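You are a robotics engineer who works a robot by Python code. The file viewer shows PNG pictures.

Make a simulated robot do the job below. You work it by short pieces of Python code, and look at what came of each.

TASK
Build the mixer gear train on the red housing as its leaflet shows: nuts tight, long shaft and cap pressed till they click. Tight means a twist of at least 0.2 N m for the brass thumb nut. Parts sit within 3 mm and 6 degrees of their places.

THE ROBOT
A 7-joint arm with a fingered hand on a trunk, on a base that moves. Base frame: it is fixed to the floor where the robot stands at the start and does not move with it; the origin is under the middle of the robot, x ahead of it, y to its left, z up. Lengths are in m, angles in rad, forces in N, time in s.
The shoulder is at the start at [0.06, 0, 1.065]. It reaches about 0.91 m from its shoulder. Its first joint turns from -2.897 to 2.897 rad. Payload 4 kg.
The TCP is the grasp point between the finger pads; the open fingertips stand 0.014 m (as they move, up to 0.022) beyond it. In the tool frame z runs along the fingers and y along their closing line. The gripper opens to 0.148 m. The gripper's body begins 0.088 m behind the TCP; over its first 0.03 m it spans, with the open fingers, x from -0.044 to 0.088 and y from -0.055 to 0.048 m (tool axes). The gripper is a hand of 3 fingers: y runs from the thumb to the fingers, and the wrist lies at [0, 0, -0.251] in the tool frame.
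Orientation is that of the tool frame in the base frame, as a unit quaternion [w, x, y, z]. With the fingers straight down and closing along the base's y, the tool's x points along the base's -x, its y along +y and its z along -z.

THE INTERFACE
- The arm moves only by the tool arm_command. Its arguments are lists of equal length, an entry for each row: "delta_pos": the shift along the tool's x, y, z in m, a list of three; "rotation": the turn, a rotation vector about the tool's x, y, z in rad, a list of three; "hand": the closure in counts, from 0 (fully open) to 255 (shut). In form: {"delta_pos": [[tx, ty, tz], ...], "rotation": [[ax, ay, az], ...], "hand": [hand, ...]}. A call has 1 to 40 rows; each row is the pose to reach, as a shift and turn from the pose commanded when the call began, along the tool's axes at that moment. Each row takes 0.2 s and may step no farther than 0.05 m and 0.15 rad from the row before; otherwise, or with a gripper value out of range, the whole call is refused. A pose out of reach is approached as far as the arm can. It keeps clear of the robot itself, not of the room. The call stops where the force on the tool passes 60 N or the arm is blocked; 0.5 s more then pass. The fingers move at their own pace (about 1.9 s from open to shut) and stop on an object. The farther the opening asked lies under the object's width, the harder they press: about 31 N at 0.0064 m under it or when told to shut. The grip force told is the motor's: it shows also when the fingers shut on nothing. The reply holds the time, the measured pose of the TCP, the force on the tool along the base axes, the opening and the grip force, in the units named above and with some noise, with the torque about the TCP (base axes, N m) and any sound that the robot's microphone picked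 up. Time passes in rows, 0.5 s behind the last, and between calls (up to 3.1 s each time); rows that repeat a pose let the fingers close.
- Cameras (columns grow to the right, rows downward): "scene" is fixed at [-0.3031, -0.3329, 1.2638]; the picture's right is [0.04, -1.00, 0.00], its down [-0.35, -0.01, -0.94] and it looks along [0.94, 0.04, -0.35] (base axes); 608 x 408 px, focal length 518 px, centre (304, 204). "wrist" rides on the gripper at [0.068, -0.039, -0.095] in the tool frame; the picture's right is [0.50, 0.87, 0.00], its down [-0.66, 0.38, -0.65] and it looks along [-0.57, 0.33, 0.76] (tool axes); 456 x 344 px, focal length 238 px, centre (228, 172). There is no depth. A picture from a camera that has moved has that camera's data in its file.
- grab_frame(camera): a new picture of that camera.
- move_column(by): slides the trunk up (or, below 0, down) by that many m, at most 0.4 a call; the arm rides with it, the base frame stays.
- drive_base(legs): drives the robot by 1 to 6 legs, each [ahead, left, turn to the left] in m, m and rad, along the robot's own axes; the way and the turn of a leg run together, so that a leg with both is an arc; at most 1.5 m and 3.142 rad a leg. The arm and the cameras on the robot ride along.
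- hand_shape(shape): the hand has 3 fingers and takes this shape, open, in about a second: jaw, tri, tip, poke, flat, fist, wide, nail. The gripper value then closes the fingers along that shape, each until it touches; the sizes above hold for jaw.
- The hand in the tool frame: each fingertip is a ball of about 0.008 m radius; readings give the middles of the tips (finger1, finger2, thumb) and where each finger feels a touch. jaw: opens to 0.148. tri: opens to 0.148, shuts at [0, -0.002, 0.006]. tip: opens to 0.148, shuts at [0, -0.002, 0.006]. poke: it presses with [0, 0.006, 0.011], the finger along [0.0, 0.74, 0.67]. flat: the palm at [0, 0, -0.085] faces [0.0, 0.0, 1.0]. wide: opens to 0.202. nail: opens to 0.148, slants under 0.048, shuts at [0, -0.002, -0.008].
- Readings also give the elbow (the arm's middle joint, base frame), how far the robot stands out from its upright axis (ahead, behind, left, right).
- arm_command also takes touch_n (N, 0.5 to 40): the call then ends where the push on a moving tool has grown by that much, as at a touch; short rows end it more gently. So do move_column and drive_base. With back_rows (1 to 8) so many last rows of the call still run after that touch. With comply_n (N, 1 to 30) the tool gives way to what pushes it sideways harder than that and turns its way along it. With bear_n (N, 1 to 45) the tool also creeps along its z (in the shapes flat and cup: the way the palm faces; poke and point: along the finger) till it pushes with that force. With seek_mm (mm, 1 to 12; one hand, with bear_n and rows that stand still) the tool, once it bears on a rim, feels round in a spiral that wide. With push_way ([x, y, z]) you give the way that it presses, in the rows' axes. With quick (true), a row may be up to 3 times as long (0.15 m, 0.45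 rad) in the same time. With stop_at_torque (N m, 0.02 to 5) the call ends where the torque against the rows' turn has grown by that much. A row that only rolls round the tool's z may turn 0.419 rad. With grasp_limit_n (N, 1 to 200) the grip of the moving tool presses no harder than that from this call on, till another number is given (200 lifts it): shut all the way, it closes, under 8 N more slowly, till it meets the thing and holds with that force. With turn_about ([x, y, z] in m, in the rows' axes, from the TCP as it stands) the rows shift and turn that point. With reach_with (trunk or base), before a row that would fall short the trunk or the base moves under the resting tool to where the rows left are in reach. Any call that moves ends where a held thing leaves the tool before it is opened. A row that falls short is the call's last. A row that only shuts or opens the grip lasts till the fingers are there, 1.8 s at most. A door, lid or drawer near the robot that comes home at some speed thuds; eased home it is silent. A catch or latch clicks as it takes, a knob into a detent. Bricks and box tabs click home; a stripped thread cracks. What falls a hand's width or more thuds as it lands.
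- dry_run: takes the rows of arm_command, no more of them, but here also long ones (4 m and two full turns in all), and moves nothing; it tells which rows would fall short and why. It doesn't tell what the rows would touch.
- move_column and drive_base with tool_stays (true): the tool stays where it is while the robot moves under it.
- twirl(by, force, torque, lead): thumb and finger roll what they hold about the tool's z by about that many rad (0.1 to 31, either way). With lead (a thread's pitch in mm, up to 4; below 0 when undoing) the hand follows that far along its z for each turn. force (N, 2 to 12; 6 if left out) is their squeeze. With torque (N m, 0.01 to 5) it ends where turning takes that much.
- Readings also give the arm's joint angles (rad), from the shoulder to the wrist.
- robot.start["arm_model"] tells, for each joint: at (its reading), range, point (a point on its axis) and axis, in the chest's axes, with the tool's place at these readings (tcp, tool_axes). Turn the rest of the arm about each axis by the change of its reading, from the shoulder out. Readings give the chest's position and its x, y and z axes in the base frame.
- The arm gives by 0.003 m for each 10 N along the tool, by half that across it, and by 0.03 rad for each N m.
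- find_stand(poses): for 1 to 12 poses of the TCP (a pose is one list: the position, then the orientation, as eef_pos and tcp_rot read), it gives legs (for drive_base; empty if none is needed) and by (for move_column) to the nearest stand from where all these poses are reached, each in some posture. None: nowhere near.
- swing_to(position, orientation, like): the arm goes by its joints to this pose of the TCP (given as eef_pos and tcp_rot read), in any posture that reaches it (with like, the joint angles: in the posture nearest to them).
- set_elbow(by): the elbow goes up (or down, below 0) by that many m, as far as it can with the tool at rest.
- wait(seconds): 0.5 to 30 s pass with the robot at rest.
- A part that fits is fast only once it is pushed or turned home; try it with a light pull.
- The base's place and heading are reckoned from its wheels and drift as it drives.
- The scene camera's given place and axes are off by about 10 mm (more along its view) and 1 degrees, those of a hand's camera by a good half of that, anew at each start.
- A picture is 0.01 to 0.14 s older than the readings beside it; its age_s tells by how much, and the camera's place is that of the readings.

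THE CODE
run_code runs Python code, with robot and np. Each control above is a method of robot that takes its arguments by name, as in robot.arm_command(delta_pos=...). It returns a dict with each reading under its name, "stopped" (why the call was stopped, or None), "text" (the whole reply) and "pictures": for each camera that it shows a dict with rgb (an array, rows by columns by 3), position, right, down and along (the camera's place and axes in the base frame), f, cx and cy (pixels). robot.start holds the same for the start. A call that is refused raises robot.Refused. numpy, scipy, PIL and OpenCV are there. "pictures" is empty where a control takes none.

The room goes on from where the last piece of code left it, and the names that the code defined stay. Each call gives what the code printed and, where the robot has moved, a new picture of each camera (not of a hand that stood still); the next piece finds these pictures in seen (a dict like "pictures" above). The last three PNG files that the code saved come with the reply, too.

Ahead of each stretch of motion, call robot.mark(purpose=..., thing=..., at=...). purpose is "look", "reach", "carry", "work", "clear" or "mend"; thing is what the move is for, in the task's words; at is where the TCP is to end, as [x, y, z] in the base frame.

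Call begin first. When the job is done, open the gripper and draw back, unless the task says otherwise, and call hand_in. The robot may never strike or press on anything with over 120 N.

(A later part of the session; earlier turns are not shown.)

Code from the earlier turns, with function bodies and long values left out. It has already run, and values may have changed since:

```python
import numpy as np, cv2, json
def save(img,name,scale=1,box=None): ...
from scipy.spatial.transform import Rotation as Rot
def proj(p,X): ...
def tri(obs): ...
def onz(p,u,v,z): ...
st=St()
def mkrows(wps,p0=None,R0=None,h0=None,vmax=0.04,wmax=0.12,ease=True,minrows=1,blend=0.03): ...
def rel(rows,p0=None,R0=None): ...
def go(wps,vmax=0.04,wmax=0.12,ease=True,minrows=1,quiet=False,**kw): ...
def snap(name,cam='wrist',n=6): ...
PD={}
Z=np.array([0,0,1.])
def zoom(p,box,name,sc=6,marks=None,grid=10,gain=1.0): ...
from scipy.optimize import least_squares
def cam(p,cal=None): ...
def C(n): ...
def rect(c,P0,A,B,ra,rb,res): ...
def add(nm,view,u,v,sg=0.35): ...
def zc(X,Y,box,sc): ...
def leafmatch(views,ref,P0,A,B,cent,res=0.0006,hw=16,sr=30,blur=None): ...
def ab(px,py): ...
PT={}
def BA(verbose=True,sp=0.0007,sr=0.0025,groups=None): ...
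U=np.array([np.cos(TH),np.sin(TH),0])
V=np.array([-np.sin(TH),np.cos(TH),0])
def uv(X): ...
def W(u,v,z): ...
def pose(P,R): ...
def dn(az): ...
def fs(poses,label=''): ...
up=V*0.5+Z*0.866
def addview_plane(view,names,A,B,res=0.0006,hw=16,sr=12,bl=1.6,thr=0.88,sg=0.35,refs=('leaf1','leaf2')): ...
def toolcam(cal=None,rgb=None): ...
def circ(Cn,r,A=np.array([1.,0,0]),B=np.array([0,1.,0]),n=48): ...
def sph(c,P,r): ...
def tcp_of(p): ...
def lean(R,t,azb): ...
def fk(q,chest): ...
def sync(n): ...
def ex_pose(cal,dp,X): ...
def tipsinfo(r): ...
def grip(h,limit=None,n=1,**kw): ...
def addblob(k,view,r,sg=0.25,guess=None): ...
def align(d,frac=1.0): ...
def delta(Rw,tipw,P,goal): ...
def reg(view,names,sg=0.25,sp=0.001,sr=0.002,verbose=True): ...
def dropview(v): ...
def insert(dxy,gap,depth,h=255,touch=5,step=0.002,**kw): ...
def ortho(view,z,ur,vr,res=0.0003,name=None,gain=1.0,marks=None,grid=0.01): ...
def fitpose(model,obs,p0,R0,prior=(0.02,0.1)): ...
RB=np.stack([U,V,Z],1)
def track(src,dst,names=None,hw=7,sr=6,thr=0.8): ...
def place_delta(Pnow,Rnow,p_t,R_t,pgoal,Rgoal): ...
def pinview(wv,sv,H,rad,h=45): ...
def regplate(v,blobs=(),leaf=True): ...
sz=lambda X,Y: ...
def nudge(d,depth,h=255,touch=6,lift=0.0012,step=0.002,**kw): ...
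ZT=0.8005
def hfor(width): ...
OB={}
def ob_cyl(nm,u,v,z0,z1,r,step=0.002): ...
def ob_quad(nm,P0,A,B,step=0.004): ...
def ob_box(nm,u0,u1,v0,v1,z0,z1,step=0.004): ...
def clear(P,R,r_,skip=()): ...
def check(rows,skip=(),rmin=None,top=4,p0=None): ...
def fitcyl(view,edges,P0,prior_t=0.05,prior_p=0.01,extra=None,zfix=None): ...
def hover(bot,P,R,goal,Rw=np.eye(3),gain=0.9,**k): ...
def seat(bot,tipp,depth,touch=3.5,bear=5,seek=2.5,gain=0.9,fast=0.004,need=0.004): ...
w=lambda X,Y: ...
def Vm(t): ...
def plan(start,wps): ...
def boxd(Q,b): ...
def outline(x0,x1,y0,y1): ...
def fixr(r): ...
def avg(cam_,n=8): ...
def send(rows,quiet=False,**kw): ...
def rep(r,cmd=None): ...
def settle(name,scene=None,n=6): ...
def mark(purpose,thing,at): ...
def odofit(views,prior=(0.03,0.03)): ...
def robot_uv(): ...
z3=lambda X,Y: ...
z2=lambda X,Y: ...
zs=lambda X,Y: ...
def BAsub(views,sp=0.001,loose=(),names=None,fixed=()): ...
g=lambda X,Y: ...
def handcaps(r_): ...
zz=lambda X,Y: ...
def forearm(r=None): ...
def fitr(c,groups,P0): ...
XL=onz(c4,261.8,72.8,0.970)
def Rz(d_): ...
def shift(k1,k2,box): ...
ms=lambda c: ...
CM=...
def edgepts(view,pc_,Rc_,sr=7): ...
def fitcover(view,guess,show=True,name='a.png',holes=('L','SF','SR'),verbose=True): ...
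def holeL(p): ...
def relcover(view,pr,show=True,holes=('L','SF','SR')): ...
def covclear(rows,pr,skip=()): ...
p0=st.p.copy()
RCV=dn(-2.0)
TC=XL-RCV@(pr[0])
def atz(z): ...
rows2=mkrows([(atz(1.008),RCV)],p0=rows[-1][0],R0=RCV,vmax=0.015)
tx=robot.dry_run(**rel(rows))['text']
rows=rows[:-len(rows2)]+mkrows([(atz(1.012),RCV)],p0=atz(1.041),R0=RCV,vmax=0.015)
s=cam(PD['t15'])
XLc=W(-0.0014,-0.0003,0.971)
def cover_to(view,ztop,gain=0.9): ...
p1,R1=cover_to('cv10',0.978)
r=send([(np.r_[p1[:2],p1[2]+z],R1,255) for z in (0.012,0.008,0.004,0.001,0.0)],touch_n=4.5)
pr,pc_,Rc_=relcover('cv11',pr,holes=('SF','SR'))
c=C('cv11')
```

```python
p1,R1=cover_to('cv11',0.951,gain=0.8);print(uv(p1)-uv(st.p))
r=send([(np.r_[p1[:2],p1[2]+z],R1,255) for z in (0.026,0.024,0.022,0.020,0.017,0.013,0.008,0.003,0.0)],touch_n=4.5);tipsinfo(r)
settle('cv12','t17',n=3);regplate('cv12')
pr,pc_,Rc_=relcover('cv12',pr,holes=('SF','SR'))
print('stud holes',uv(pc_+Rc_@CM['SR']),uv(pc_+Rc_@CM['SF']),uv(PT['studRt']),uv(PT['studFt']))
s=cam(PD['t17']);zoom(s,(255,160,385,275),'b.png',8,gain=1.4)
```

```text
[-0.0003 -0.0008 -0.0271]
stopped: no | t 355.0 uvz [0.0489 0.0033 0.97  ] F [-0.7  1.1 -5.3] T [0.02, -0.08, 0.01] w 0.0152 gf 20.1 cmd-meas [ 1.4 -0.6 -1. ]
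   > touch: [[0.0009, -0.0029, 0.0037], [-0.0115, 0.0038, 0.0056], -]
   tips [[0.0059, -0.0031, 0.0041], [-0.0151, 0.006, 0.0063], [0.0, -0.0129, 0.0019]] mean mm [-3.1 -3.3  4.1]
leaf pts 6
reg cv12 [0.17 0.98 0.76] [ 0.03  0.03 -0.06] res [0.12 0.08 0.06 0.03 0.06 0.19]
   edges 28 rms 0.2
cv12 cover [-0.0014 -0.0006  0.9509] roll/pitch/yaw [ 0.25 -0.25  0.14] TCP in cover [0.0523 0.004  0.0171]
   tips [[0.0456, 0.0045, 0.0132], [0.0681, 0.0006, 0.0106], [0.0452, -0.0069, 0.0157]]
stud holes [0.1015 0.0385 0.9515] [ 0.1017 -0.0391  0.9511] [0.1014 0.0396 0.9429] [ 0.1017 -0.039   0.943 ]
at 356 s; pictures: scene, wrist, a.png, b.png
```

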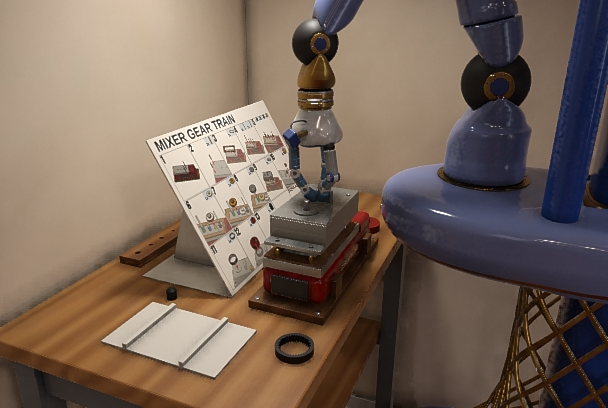

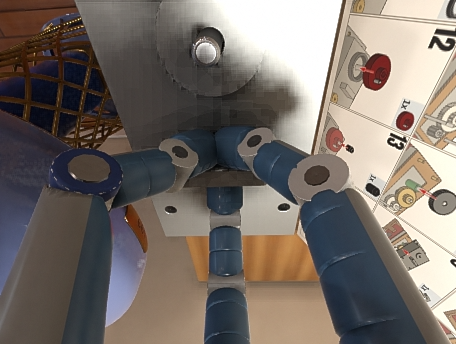

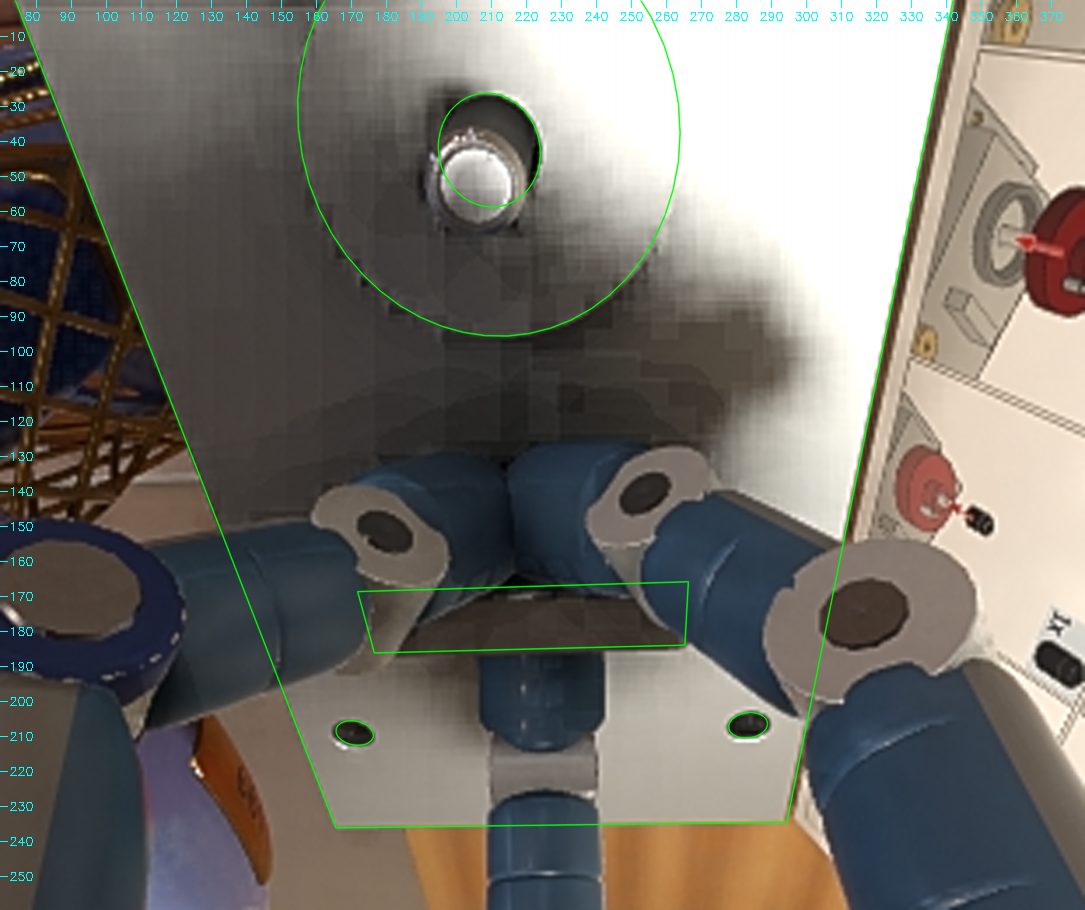

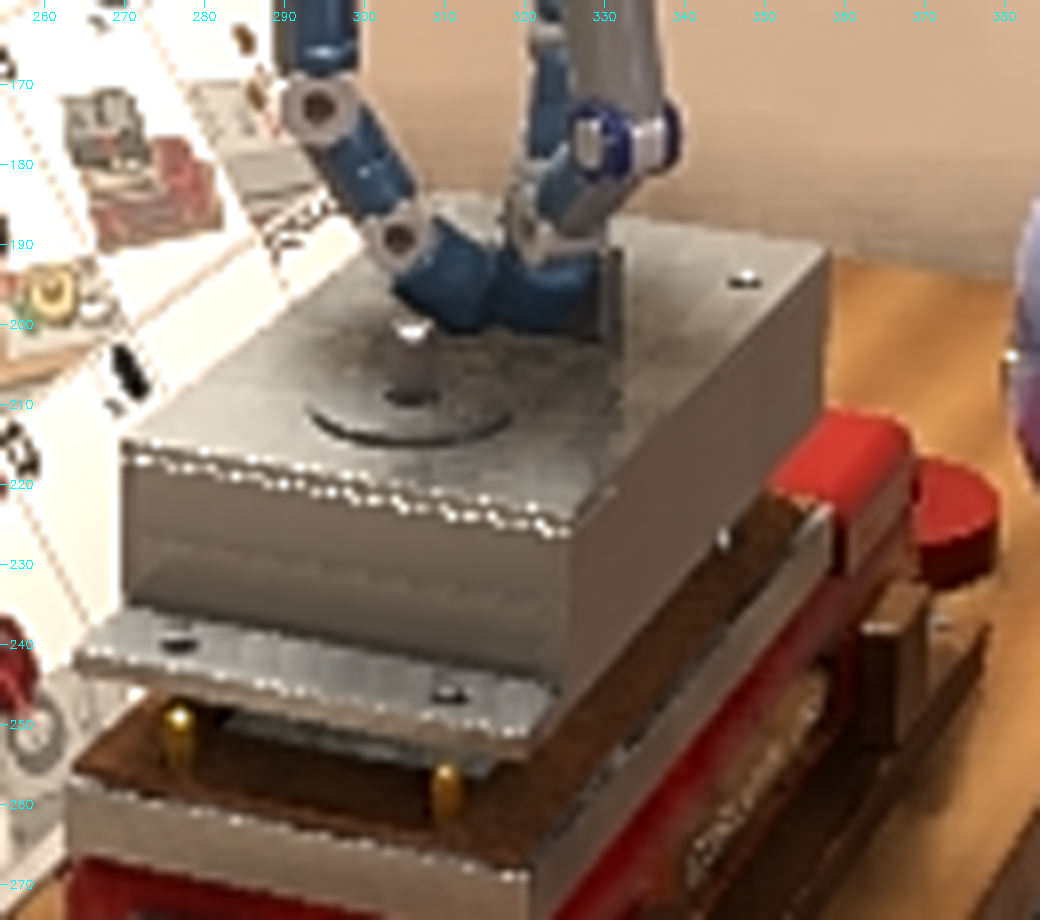

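```python
q=st.p+V*0.0003
r=send([(q-Z*x,st.R,255) for x in (0.002,0.004,0.006,0.008,0.010,0.012,0.014,0.017,0.020,0.022,0.024,0.026,0.028)],touch_n=7);tipsinfo(r)
settle('cv13','t18',n=3);regplate('cv13')
pr,pc_,Rc_=relcover('cv13',pr,holes=())
s=cam(PD['t18']);zoom(s,(255,170,385,285),'b.png',8,gain=1.4)
```

```text
stopped: stopped in row 12: the force on the tool changed by as much as was asked; the commanded po | t 358.5 uvz [0.0487 0.0026 0.9476] F [-0.1  0.1 -4.4] T [0.05, -0.02, 0.0] w 0.0151 gf 19.8 cmd-meas [ 1.6  0.4 -6.6]
   > touch: [[0.0024, -0.0031, 0.0038], [-0.0115, 0.0043, 0.0059], -]
   tips [[0.0059, -0.0031, 0.0041], [-0.0151, 0.006, 0.0063], [0.0, -0.0129, 0.0019]] mean mm [-3.1 -3.3  4.1]
leaf pts 6
reg cv13 [-0.84  0.62 -0.11] [ 0.02  0.01 -0.03] res [0.16 0.04 0.01 0.07 0.02 0.13]
   edges 27 rms 0.33
cv13 cover [ 0.0006 -0.0004  0.9301] roll/pitch/yaw [ 0.28  0.3  -0.08] TCP in cover [0.0507 0.004  0.0175]
   tips [[0.044, 0.0045, 0.0135], [0.0665, 0.0006, 0.0111], [0.0436, -0.0069, 0.016]]
at 359 s; pictures: scene, wrist, a.png, b.png
```

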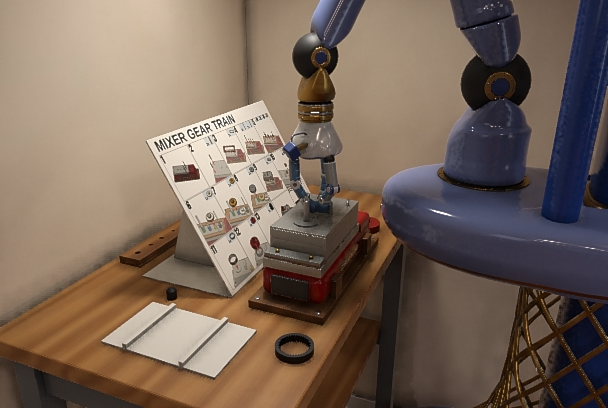

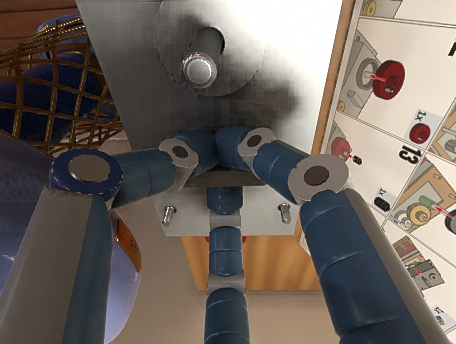

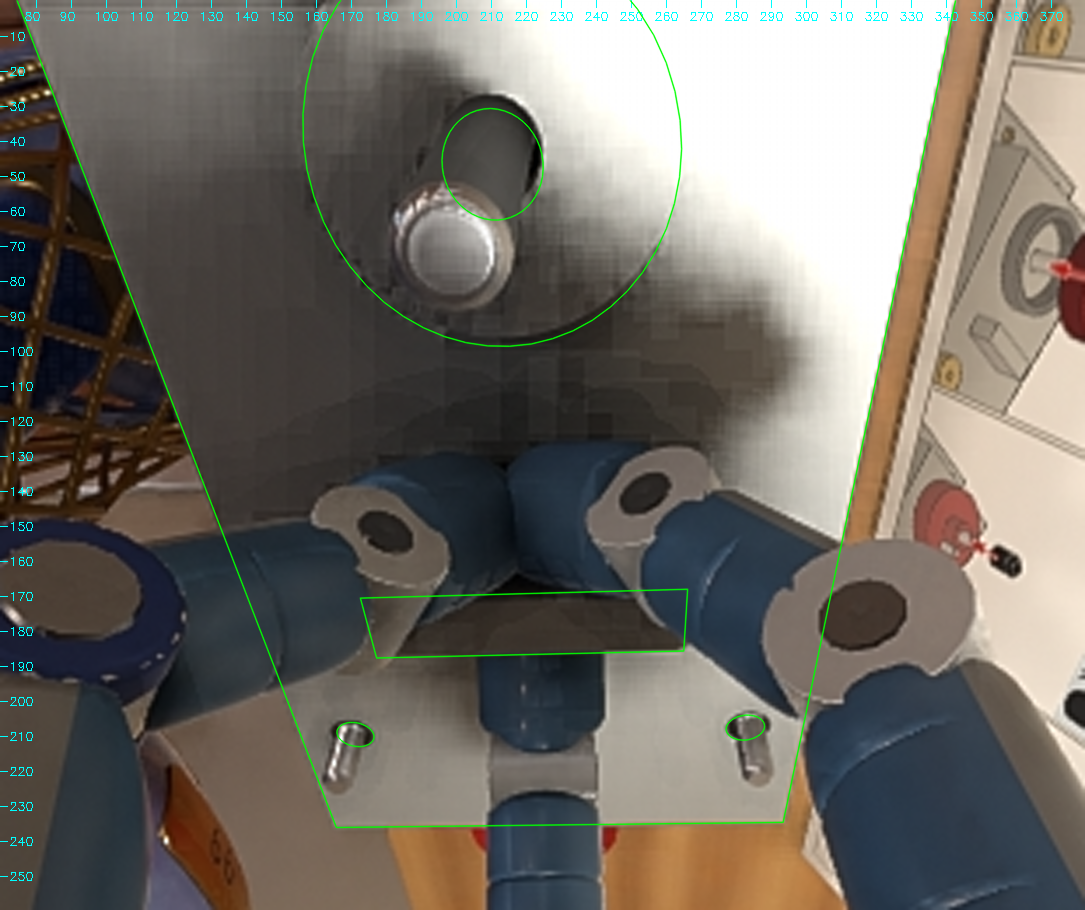

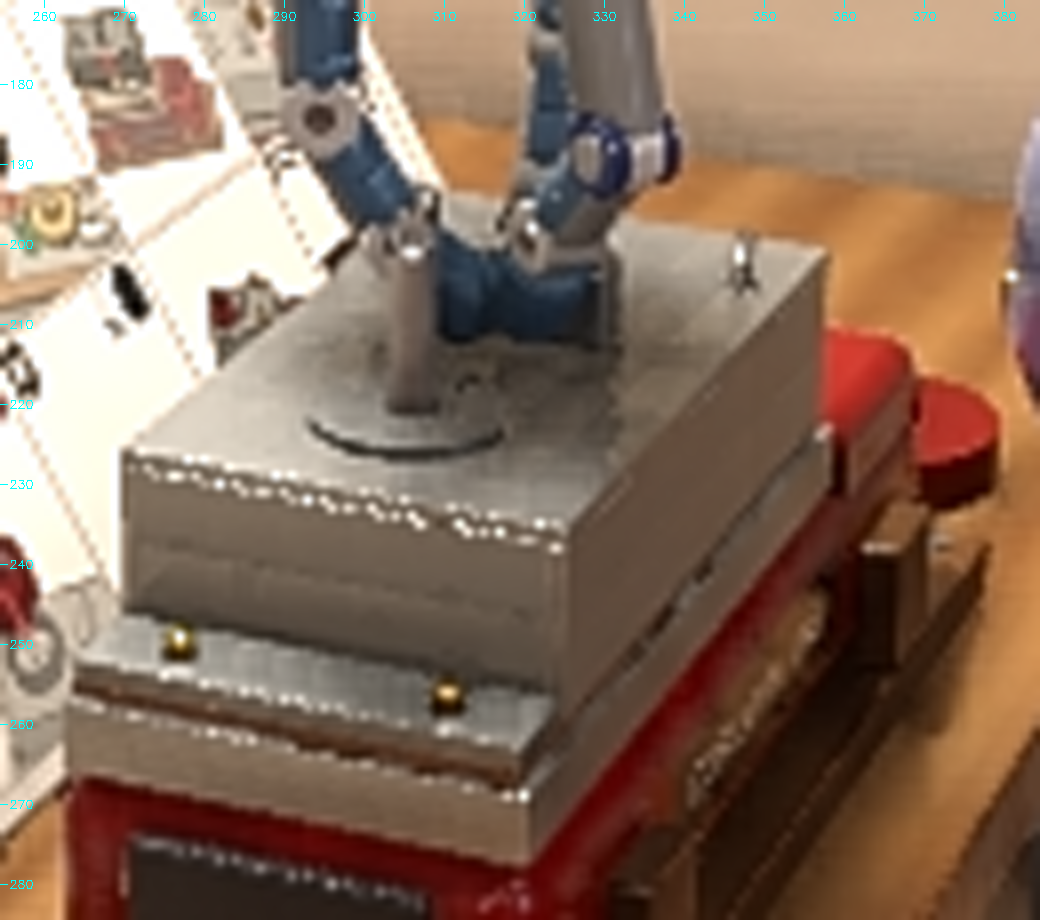

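```python
ims=[]
for v in ('fl1','fl2','fl3','wg1','gg1','bg4','bg5'):
    c=C(v);q=proj(c,PT['nut1']-Z*0.005);print(v,q.round(0),np.linalg.norm(c['position']-PT['nut1']).round(3))
    if 25<q[0]<430 and 25<q[1]<318:
        x,y=int(q[0]),int(q[1]);ims.append(zoom(c,(x-25,y-25,x+25,y+25),None,8,gain=1.4))
if ims: save(np.hstack(ims),'a.png')
print([ (k,PD[k]['rgb'].shape) for k in ('leaf1','leaf2','leaf3')])
```

```text
fl1 [200. 355.] 0.789
fl2 [313. 245.] 0.58
fl3 [315. 211.] 0.54
wg1 [626.  89.] 0.25
gg1 [496. -90.] 0.173
bg4 [179. 202.] 0.422
bg5 [195. 242.] 0.386
[('leaf1', (344, 456, 3)), ('leaf2', (344, 456, 3)), ('leaf3', (344, 456, 3))]
at 359 s; pictures: a.png
```

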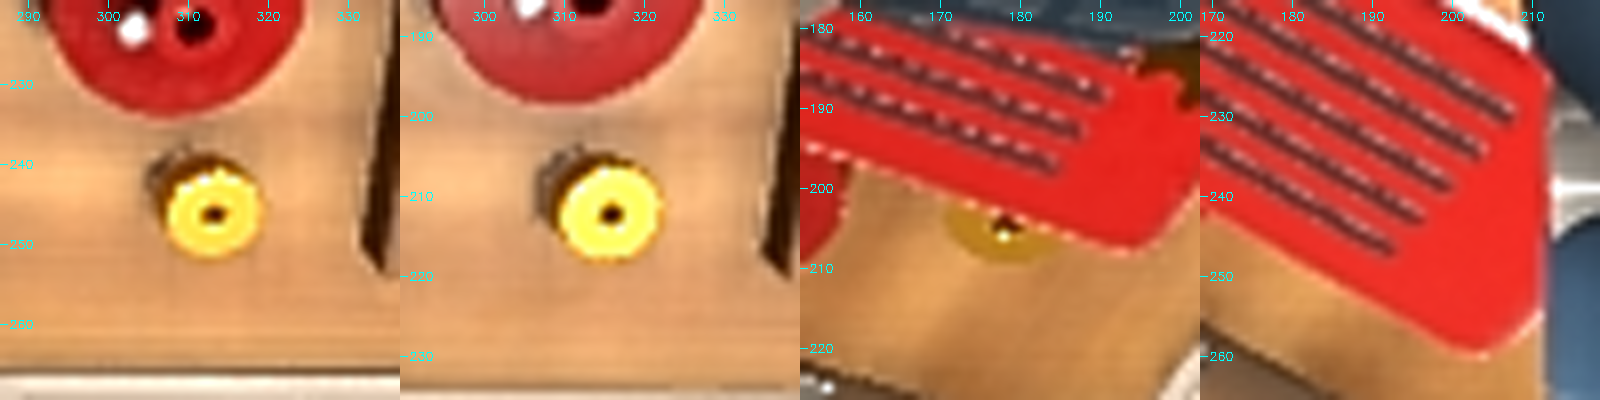

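```python
P0=PT['leafBR']-U*0.3431
def leafview(v,ur,br,res=0.0002,gain=1.0):
    im,_,_=rect(C(v),P0,U,up,ur,br,res);return np.clip(im*gain,0,255)
save(np.hstack([leafview(v,(0.24,0.345),(0.085,0.18),0.00018) for v in ('leaf2','cv7','gg16')]),'a.png')
save(np.hstack([leafview(v,(0.16,0.345),(0.0,0.095),0.0002) for v in ('leaf2','cv7')]),'b.png')
save(np.vstack([leafview(v,(-0.076,0.2),(0.0,0.095),0.0002) for v in ('gg16','cv13')]),'c.png')
```

```text
at 359 s; pictures: a.png, b.png, c.png
```

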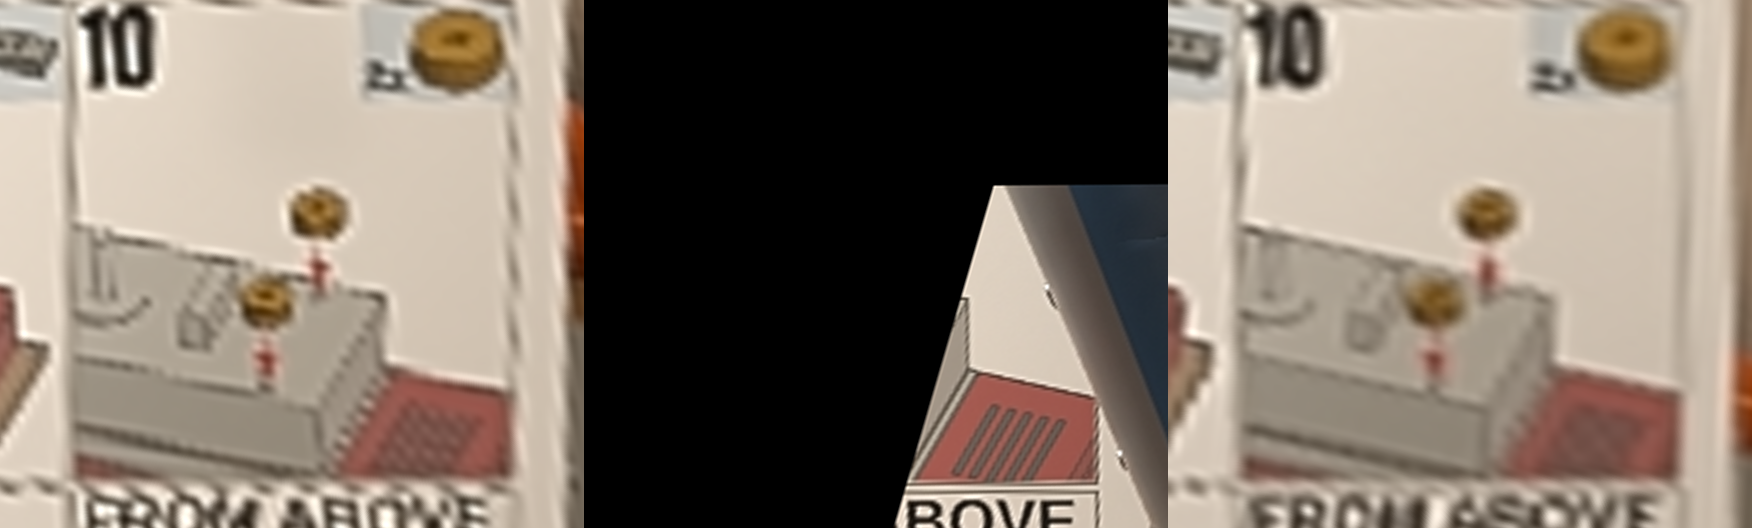

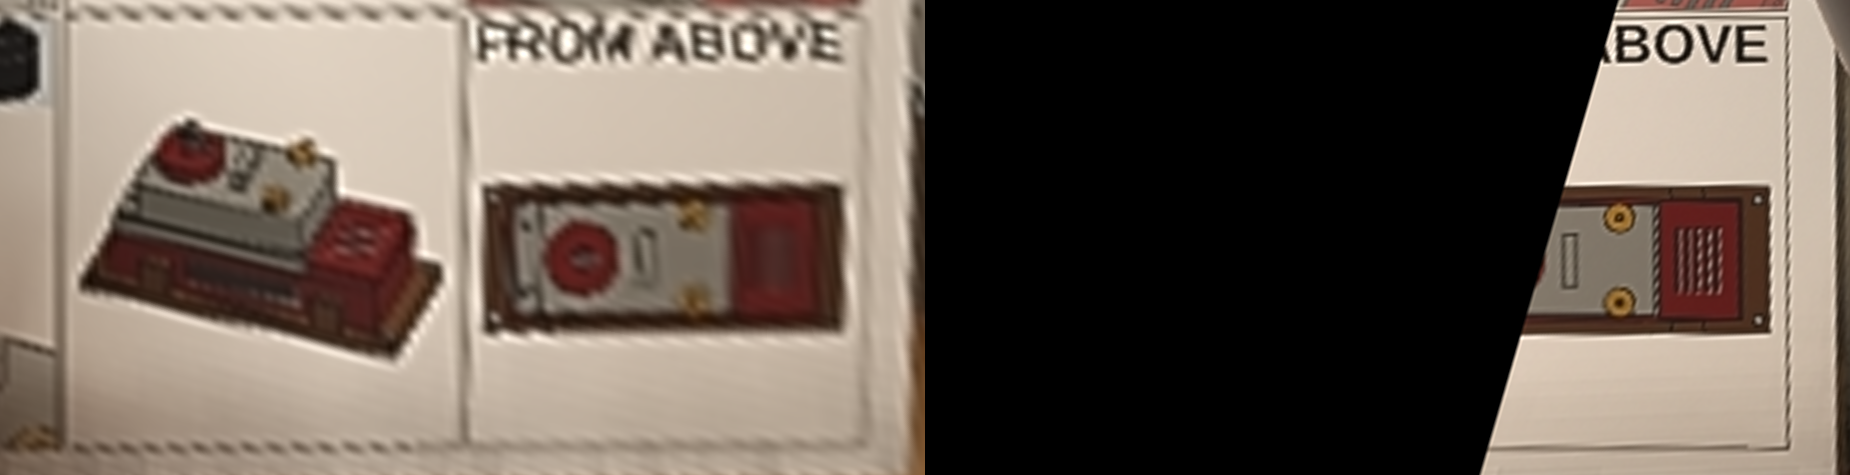

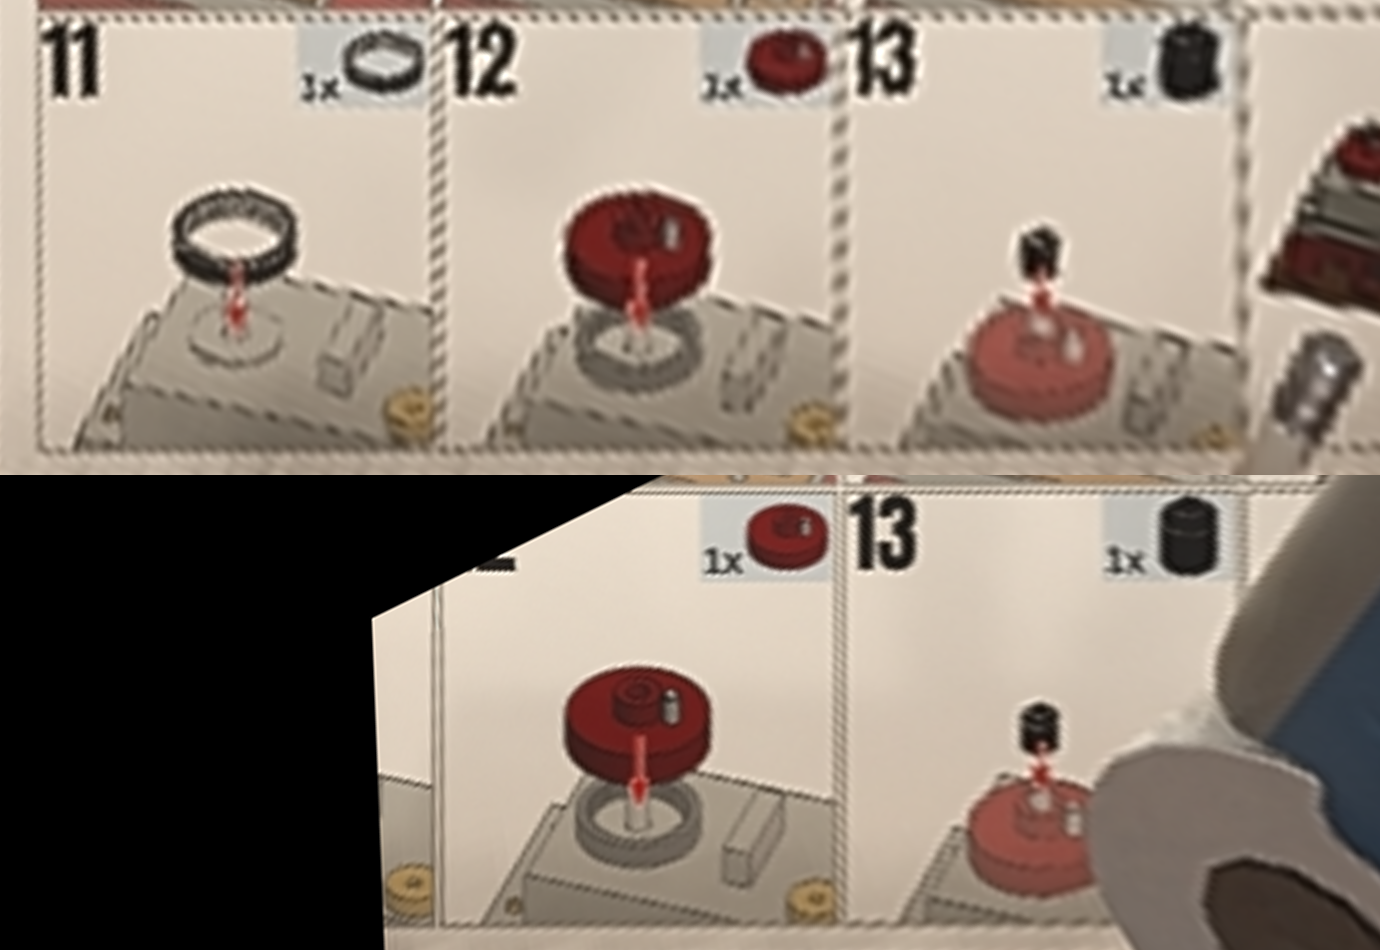

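```python
for k in ('sh2','sh3','yellow','blue','pinion','green','white','whitep','brassw','brassp','greyw','motor'): OB.pop(k,None)
ob_box('cover',-0.0385,0.1335,-0.05,0.05,0.886,0.928);ob_box('rib',0.0504,0.0624,-0.0233,0.0233,0.928,0.948,step=0.002)
print(uv(OB['housing2'].max(0)),[ (k,np.array([uv(x) for x in OB[k]]).min(0).round(3).tolist(),np.array([uv(x) for x in OB[k]]).max(0).round(3).tolist()) for k in ('housing','housing2','hbase','hub','hubtop')])
def best(o,n=3): return [(k,round(v[0]*1e3,1),v[1]) for k,v in sorted(o.items(),key=lambda x:x[1][0])[:n]]
for az in (-30,-20,-10,0,90,100,110):
    print('nut1',az,best(clear(W(0.2858,0.0479,0.817),dn(az),0.027,skip=('nut1',))))
for az in range(-20,110,10):
    print('rear',az,[best(clear(W(0.1016,0.039,0.945),dn(az),r_,skip=('studR','cover')),1) for r_ in (0.020,0.025)])
```

```text
[0.2095 0.081  0.889 ] [('housing', [-0.066, -0.053, 0.815], [0.135, 0.053, 0.884]), ('housing2', [0.135, -0.053, 0.815], [0.22, 0.053, 0.889]), ('hbase', [-0.094, -0.068, 0.8], [0.245, 0.068, 0.815]), ('hub', [0.27, -0.05, 0.8], [0.336, 0.015, 0.82]), ('hubtop', [0.286, -0.034, 0.8], [0.32, -0.001, 0.83])]
nut1 -30 [('hbase', np.float64(1.6), 'thtip'), ('housing2', np.float64(6.2), 'thprox'), ('hub', np.float64(6.8), 'f2tip')]
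nut1 -20 [('hbase', np.float64(3.7), 'thmid'), ('housing2', np.float64(11.8), 'thprox'), ('hub', np.float64(12.6), 'f2tip')]
nut1 -10 [('hbase', np.float64(7.5), 'thmid'), ('hub', np.float64(12.3), 'thtip'), ('housing2', np.float64(14.6), 'cam')]
nut1 0 [('hub', np.float64(6.5), 'thtip'), ('hbase', np.float64(12.7), 'thmid'), ('housing2', np.float64(13.0), 'cam')]
nut1 90 [('hbase', np.float64(1.6), 'f1tip'), ('housing2', np.float64(6.2), 'f1prox'), ('hub', np.float64(6.8), 'thtip')]
nut1 100 [('hbase', np.float64(3.7), 'f1mid'), ('housing2', np.float64(11.8), 'f1prox'), ('hub', np.float64(12.6), 'thtip')]
nut1 110 [('hbase', np.float64(7.5), 'f1mid'), ('hub', np.float64(12.3), 'f1tip'), ('leaflet', np.float64(16.3), 'f2mid')]
rear -20 [[('rib', np.float64(2.3), 'thmid')], [('rib', np.float64(-0.3), 'thmid')]]
rear -10 [[('rib', np.float64(6.6), 'thmid')], [('rib', np.float64(4.3), 'thmid')]]
rear 0 [[('rib', np.float64(11.8), 'thmid')], [('rib', np.float64(9.9), 'thmid')]]
rear 10 [[('rib', np.float64(17.7), 'thmid')], [('rib', np.float64(16.4), 'thmid')]]
rear 20 [[('rib', np.float64(23.9), 'thmid')], [('rib', np.float64(23.3), 'thmid')]]
rear 30 [[('rib', np.float64(23.0), 'f1tip')], [('rib', np.float64(23.0), 'f1tip')]]
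rear 40 [[('rib', np.float64(18.3), 'f1tip')], [('rib', np.float64(18.0), 'f1tip')]]
rear 50 [[('rib', np.float64(13.6), 'f1mid')], [('rib', np.float64(12.4), 'f1tip')]]
rear 60 [[('rib', np.float64(7.2), 'f1mid')], [('rib', np.float64(7.1), 'f1tip')]]
rear 70 [[('rib', np.float64(1.3), 'f1mid')], [('rib', np.float64(0.7), 'f1mid')]]
rear 80 [[('rib', np.float64(-2.7), 'f1mid')], [('rib', np.float64(-4.0), 'f1mid')]]
rear 90 [[('rib', np.float64(-1.1), 'f1mid')], [('rib', np.float64(-3.3), 'f1mid')]]
rear 100 [[('rib', np.float64(2.3), 'f1mid')], [('rib', np.float64(-0.3), 'f1mid')]]
at 359 s; pictures: none, as the robot has not moved
```

```python
sync('cv13');p0=st.p.copy();hN=hfor(0.040)
RN=dn(-8);GN=W(0.2858,0.0479,0.817)
rows=mkrows([(p0+Z*0.035,st.R,hfor(0.06)),(W(0.10,0.02,0.995),dn(-4),hfor(0.07)),(W(0.22,0.046,0.965),RN,hfor(0.05)),(W(0.28,0.048,0.915),RN,hN),(GN+Z*0.04,RN,hN)],p0=p0-Z*0.002,h0=hfor(0.05),vmax=0.035)
check(rows,skip=('nut1',));tx=robot.dry_run(**rel(rows))['text'];print(len(rows),tx)
if tx.startswith('every'):
    r=send([(p0-Z*0.002,st.R,255),(p0-Z*0.0025,st.R,255)])
    mark('clear','cover',p0+Z*0.04)
    r=send([(st.p,st.R,hfor(0.05))]*2);tipsinfo(r)
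    mark('reach','brass thumb nut',GN)
    r=send(rows);tipsinfo(r)
    settle('n1a','t19',n=4);save(PD['n1a']['rgb'],'a.png',2)
    s=cam(PD['t19']);zoom(s,(255,170,385,285),'b.png',8,[proj(s,np.array([W(-0.0385,0.05,0.928),W(-0.0385,-0.05,0.928),W(0.1335,-0.05,0.928),W(0.1335,0.05,0.928)]))],gain=1.4)
```

```text
clear mm: [('rib', np.float64(13.9), 'f1tip', 0), ('housing2', np.float64(20.8), 'thprox', 11), ('cover', np.float64(21.1), 'f1tip', 0), ('shL', np.float64(28.3), 'thtip', 0)]
12 every row is in reach
fingertips at the last pose, as now bent (base frame): [[0.779, -0.354, 0.854], [0.798, -0.366, 0.852], [0.773, -0.363, 0.856]]
stopped: no | t 359.7 uvz [0.0492 0.0024 0.9474] F [-0.5  0.4 -0.9] T [-0.02, -0.05, -0.02] w 0.0152 gf 20.0 cmd-meas [ 2.1  1.  -2.6]
   > touch: [[0.0023, -0.0031, 0.0039], [-0.0101, 0.0041, 0.0058], -]
stopped: no | t 361.8 uvz [0.0489 0.0025 0.9474] F [-0.7  0.1  1.5] T [-0.04, -0.05, 0.0] w 0.0511 gf 0.1 cmd-meas [ 2.4  0.9 -2.6]
   > mean force: [0.03, 0.08, 0.22]
   > touch: [-, [-0.0257, 0.0209, 0.015], -]
   tips [[0.0289, 0.0168, 0.0061], [-0.0288, 0.0169, 0.0055], [0.0002, -0.033, 0.0057]] mean mm [0.1 0.2 5.8]
stopped: no | t 364.7 uvz [0.2852 0.0469 0.8587] F [-0.   0.9 -0.4] T [0.02, 0.01, -0.03] w 0.0393 gf 0.0 cmd-meas [ 0.6  1.  -1.7]
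   tips [[0.0242, 0.0139, 0.0058], [-0.024, 0.0141, 0.0055], [0.0, -0.028, 0.0058]] mean mm [ 0.1 -0.   5.7]
at 365 s; pictures: scene, wrist, a.png, b.png
```

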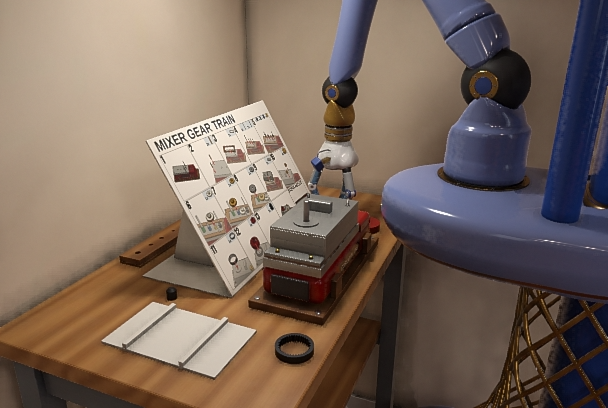

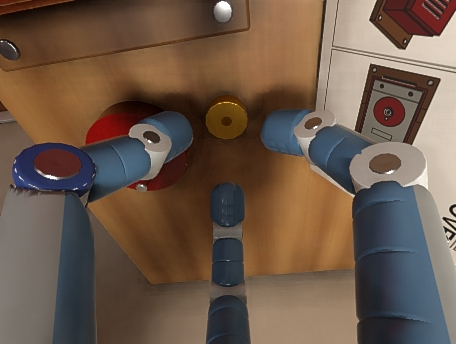

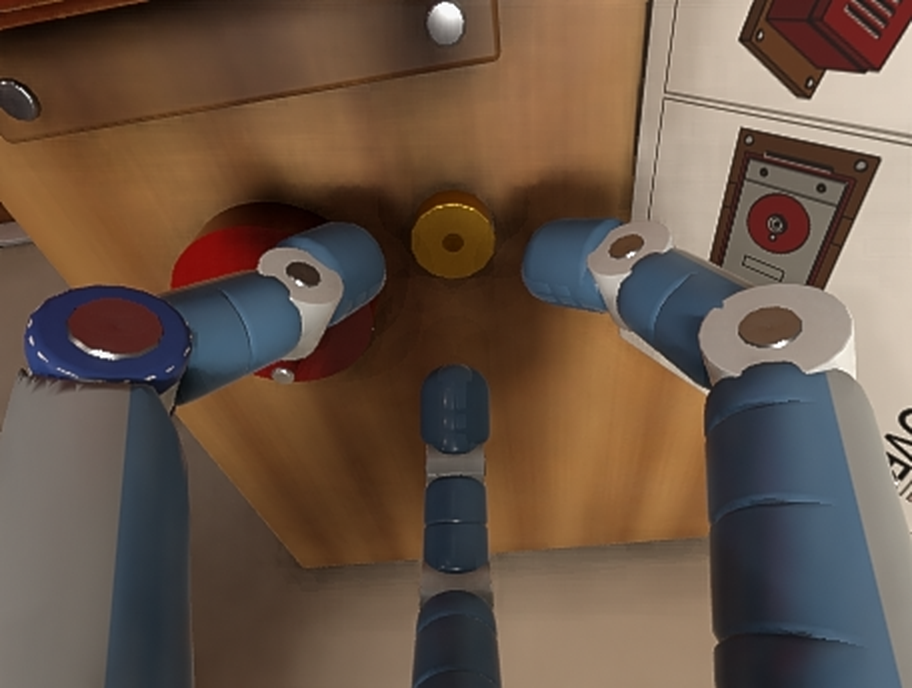

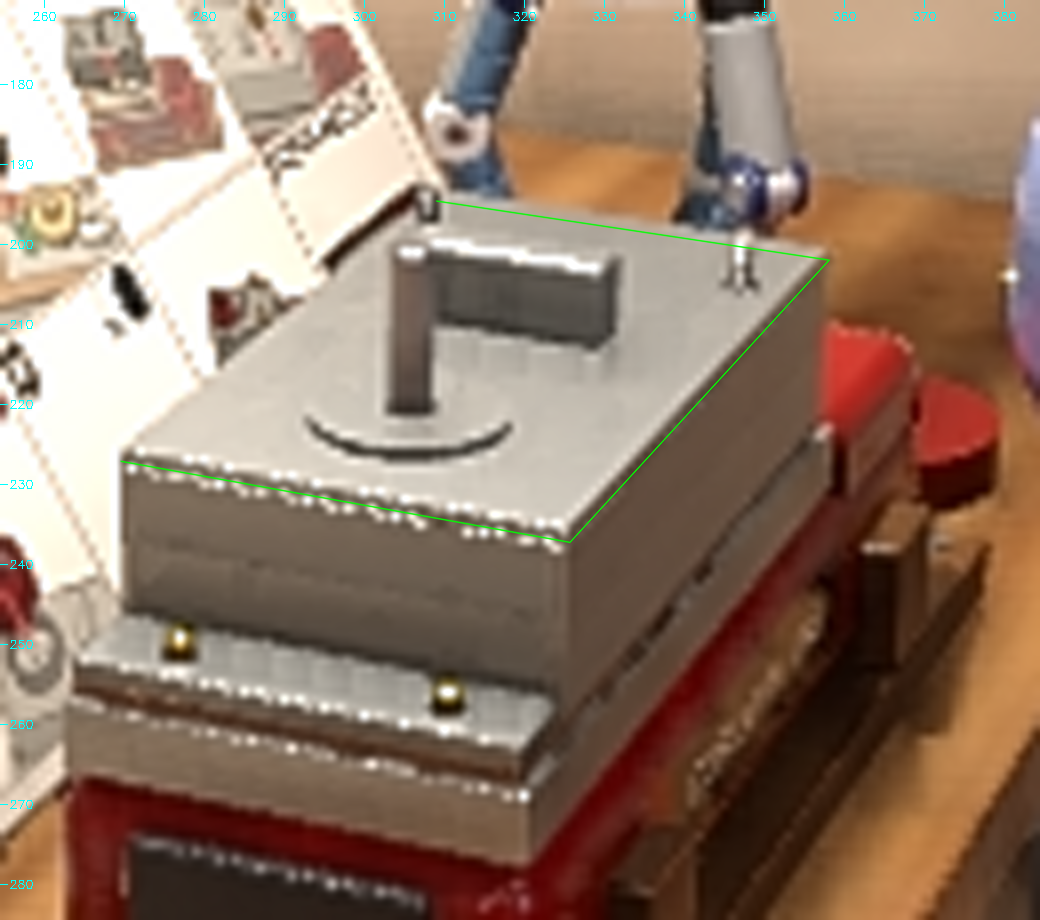

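```python
try: regplate('n1a')
except Exception as e: print(e)
c=C('n1a');P,R=tcp_of(PD['n1a']);X=onz(c,226.4,121.0,0.8145);print(uv(X),uv(P),'rel',RB.T@(X-P)*1e3)
zoom(c,(196,88,258,148),'a.png',14,[proj(c,circ(X,0.0032)),proj(c,circ(X,0.013)),proj(c,circ(X-Z*0.014,0.013))],gain=1.6)
zoom(c,(350,55,445,150),'b.png',9,gain=1.0)
```

```text
leaf pts 1
reg n1a [-0.02  0.35  0.38] [ 0.02 -0.03  0.01] res [0.03]
[0.2859 0.0478 0.8145] [0.2859 0.0475 0.8587] rel [  0.0215   0.3016 -44.1916]
at 365 s; pictures: a.png, b.png
```

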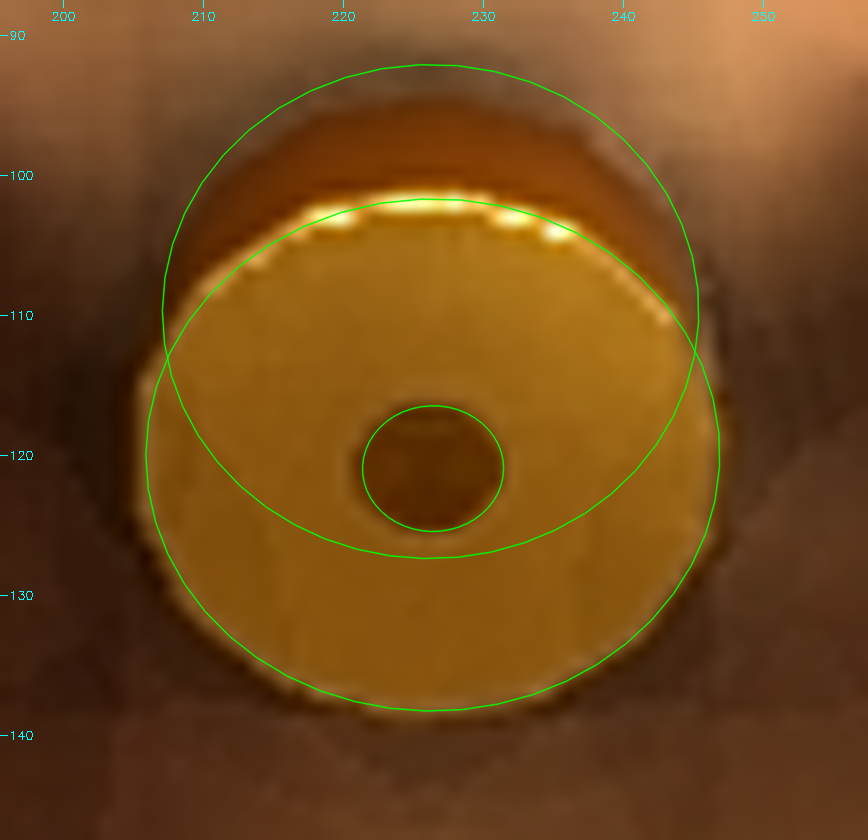

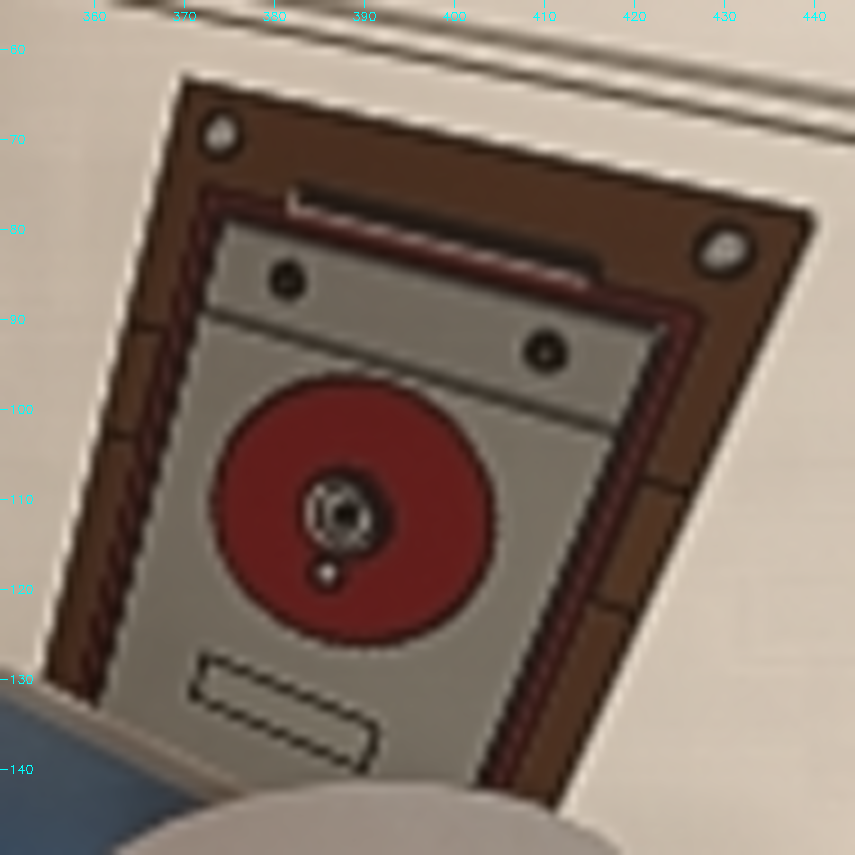

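```python
def fitpuck(view,top,bot,z0,P0):
    c=C(view)
    def f(x):
        return [ (np.linalg.norm((onz(c,*p,z0+x[3])-P0)[:2]-x[:2])-x[2])/0.0002 for p in top]+[(np.linalg.norm((onz(c,*p,z0)-P0)[:2]-x[:2])-x[2])/0.0002 for p in bot]
    so=least_squares(f,[0,0,0.013,0.012],x_scale=0.001);x=so.x
    T=np.r_[P0[:2]+x[:2],z0+x[3]];print('top',uv(T),'r',x[2].round(4),'h',x[3].round(4),so.fun.round(1));return T,x[2],x[3]
T,rn,hn=fitpuck('n1a',[(205.4,120),(247.2,120),(226,138.7),(226,101.2),(212,133.7),(241,133.5)],[(226,94.6),(215,97.8),(237.5,97.8)],ZT,X)
print('rel',RB.T@(T-P)*1e3)
zoom(c,(196,88,258,148),'a.png',14,[proj(c,circ(T,0.0033)),proj(c,circ(T,rn)),proj(c,circ(T-Z*hn,rn))],gain=1.6)
for v,p in (('fl2',(313.2,246.1)),('fl3',(315.8,212.2))): print(tri([(C(v),*p),(c,226.2,121.0)])[0].round(4),uv(tri([(C(v),*p),(c,226.2,121.0)])[0]))
```

```text
top [0.2883 0.0475 0.8103] r 0.0137 h 0.0098 [-0.2 -0.4 -0.1  0.3 -0.   0.4  0.1 -0.  -0.1]
rel [  2.4267  -0.0515 -48.3921]
[ 0.7794 -0.3525  0.8138] [0.2861 0.0475 0.8138]
[ 0.7793 -0.3524  0.8141] [0.2861 0.0476 0.8141]
at 365 s; pictures: a.png
```

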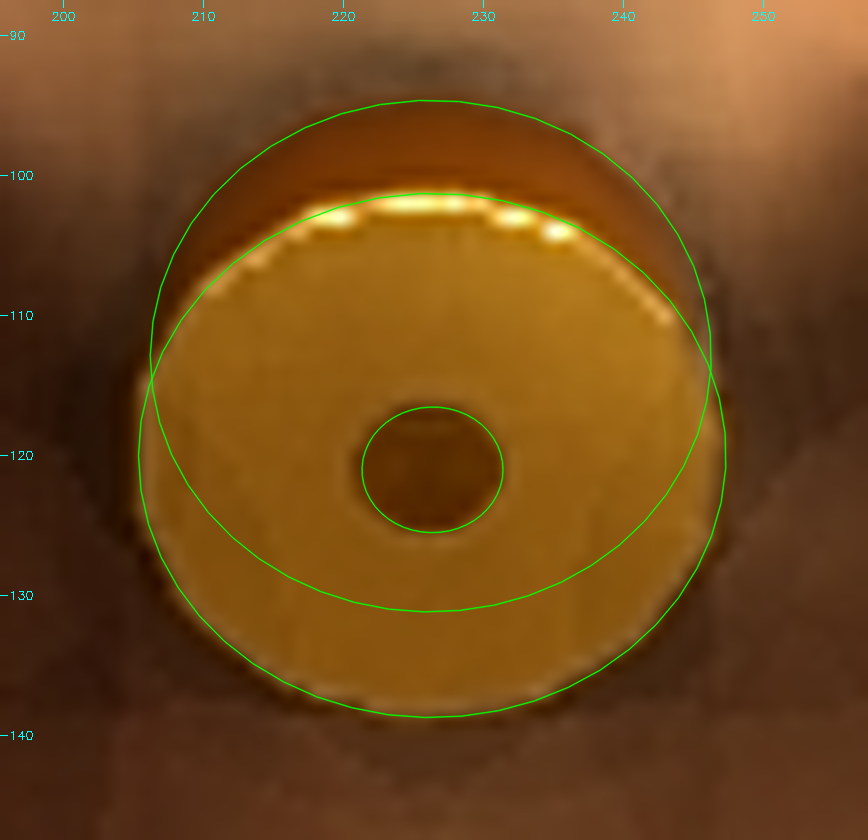

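```python
sync('n1a');OB.pop('nut1',None)
G=W(0.2861,0.0476,0.8162)
r=go([(G+Z*0.006,st.R,hfor(0.036))],vmax=0.022)
r=send([(G+Z*x,st.R,st.hand) for x in (0.002,0.0)],touch_n=4)
r=grip(255,limit=10,n=3)
snap('n1b',n=3);c=C('n1b');P,R=tcp_of(PD['n1b']);print(uv(P))
zoom(c,(170,110,290,220),'a.png',8,gain=1.6)
```

```text
stopped: no | t 366.2 uvz [0.2852 0.0472 0.8223] F [ 0.5  0.4 -0.5] T [0.01, -0.01, -0.01] w 0.0366 gf 0.1 cmd-meas [ 0.9  0.4 -0.1]
stopped: no | t 367.1 uvz [0.2846 0.0474 0.8151] F [ 0.4 -0.  -0.5] T [0.0, 0.01, -0.02] w 0.0366 gf 0.1 cmd-meas [1.5 0.2 1.1]
stopped: no | t 368.6 uvz [0.2846 0.0473 0.815 ] F [ 0.2  0.4 -0.3] T [-0.01, 0.01, -0.02] w 0.0234 gf 7.3 cmd-meas [1.5 0.3 1.2]
   > mean force: [-0.02, 0.29, 0.19]
   > touch: [[0.0121, 0.0065, 0.0046], [-0.0129, 0.0064, 0.0052], [0.0004, -0.0111, 0.0056]]
   tips [[0.0158, 0.0101, 0.0054], [-0.0157, 0.0098, 0.0048], [-0.0001, -0.0179, 0.0049]] mean mm [0.  0.7 5. ]
[0.2861 0.0479 0.8158]
at 369 s; pictures: scene, wrist, a.png
```

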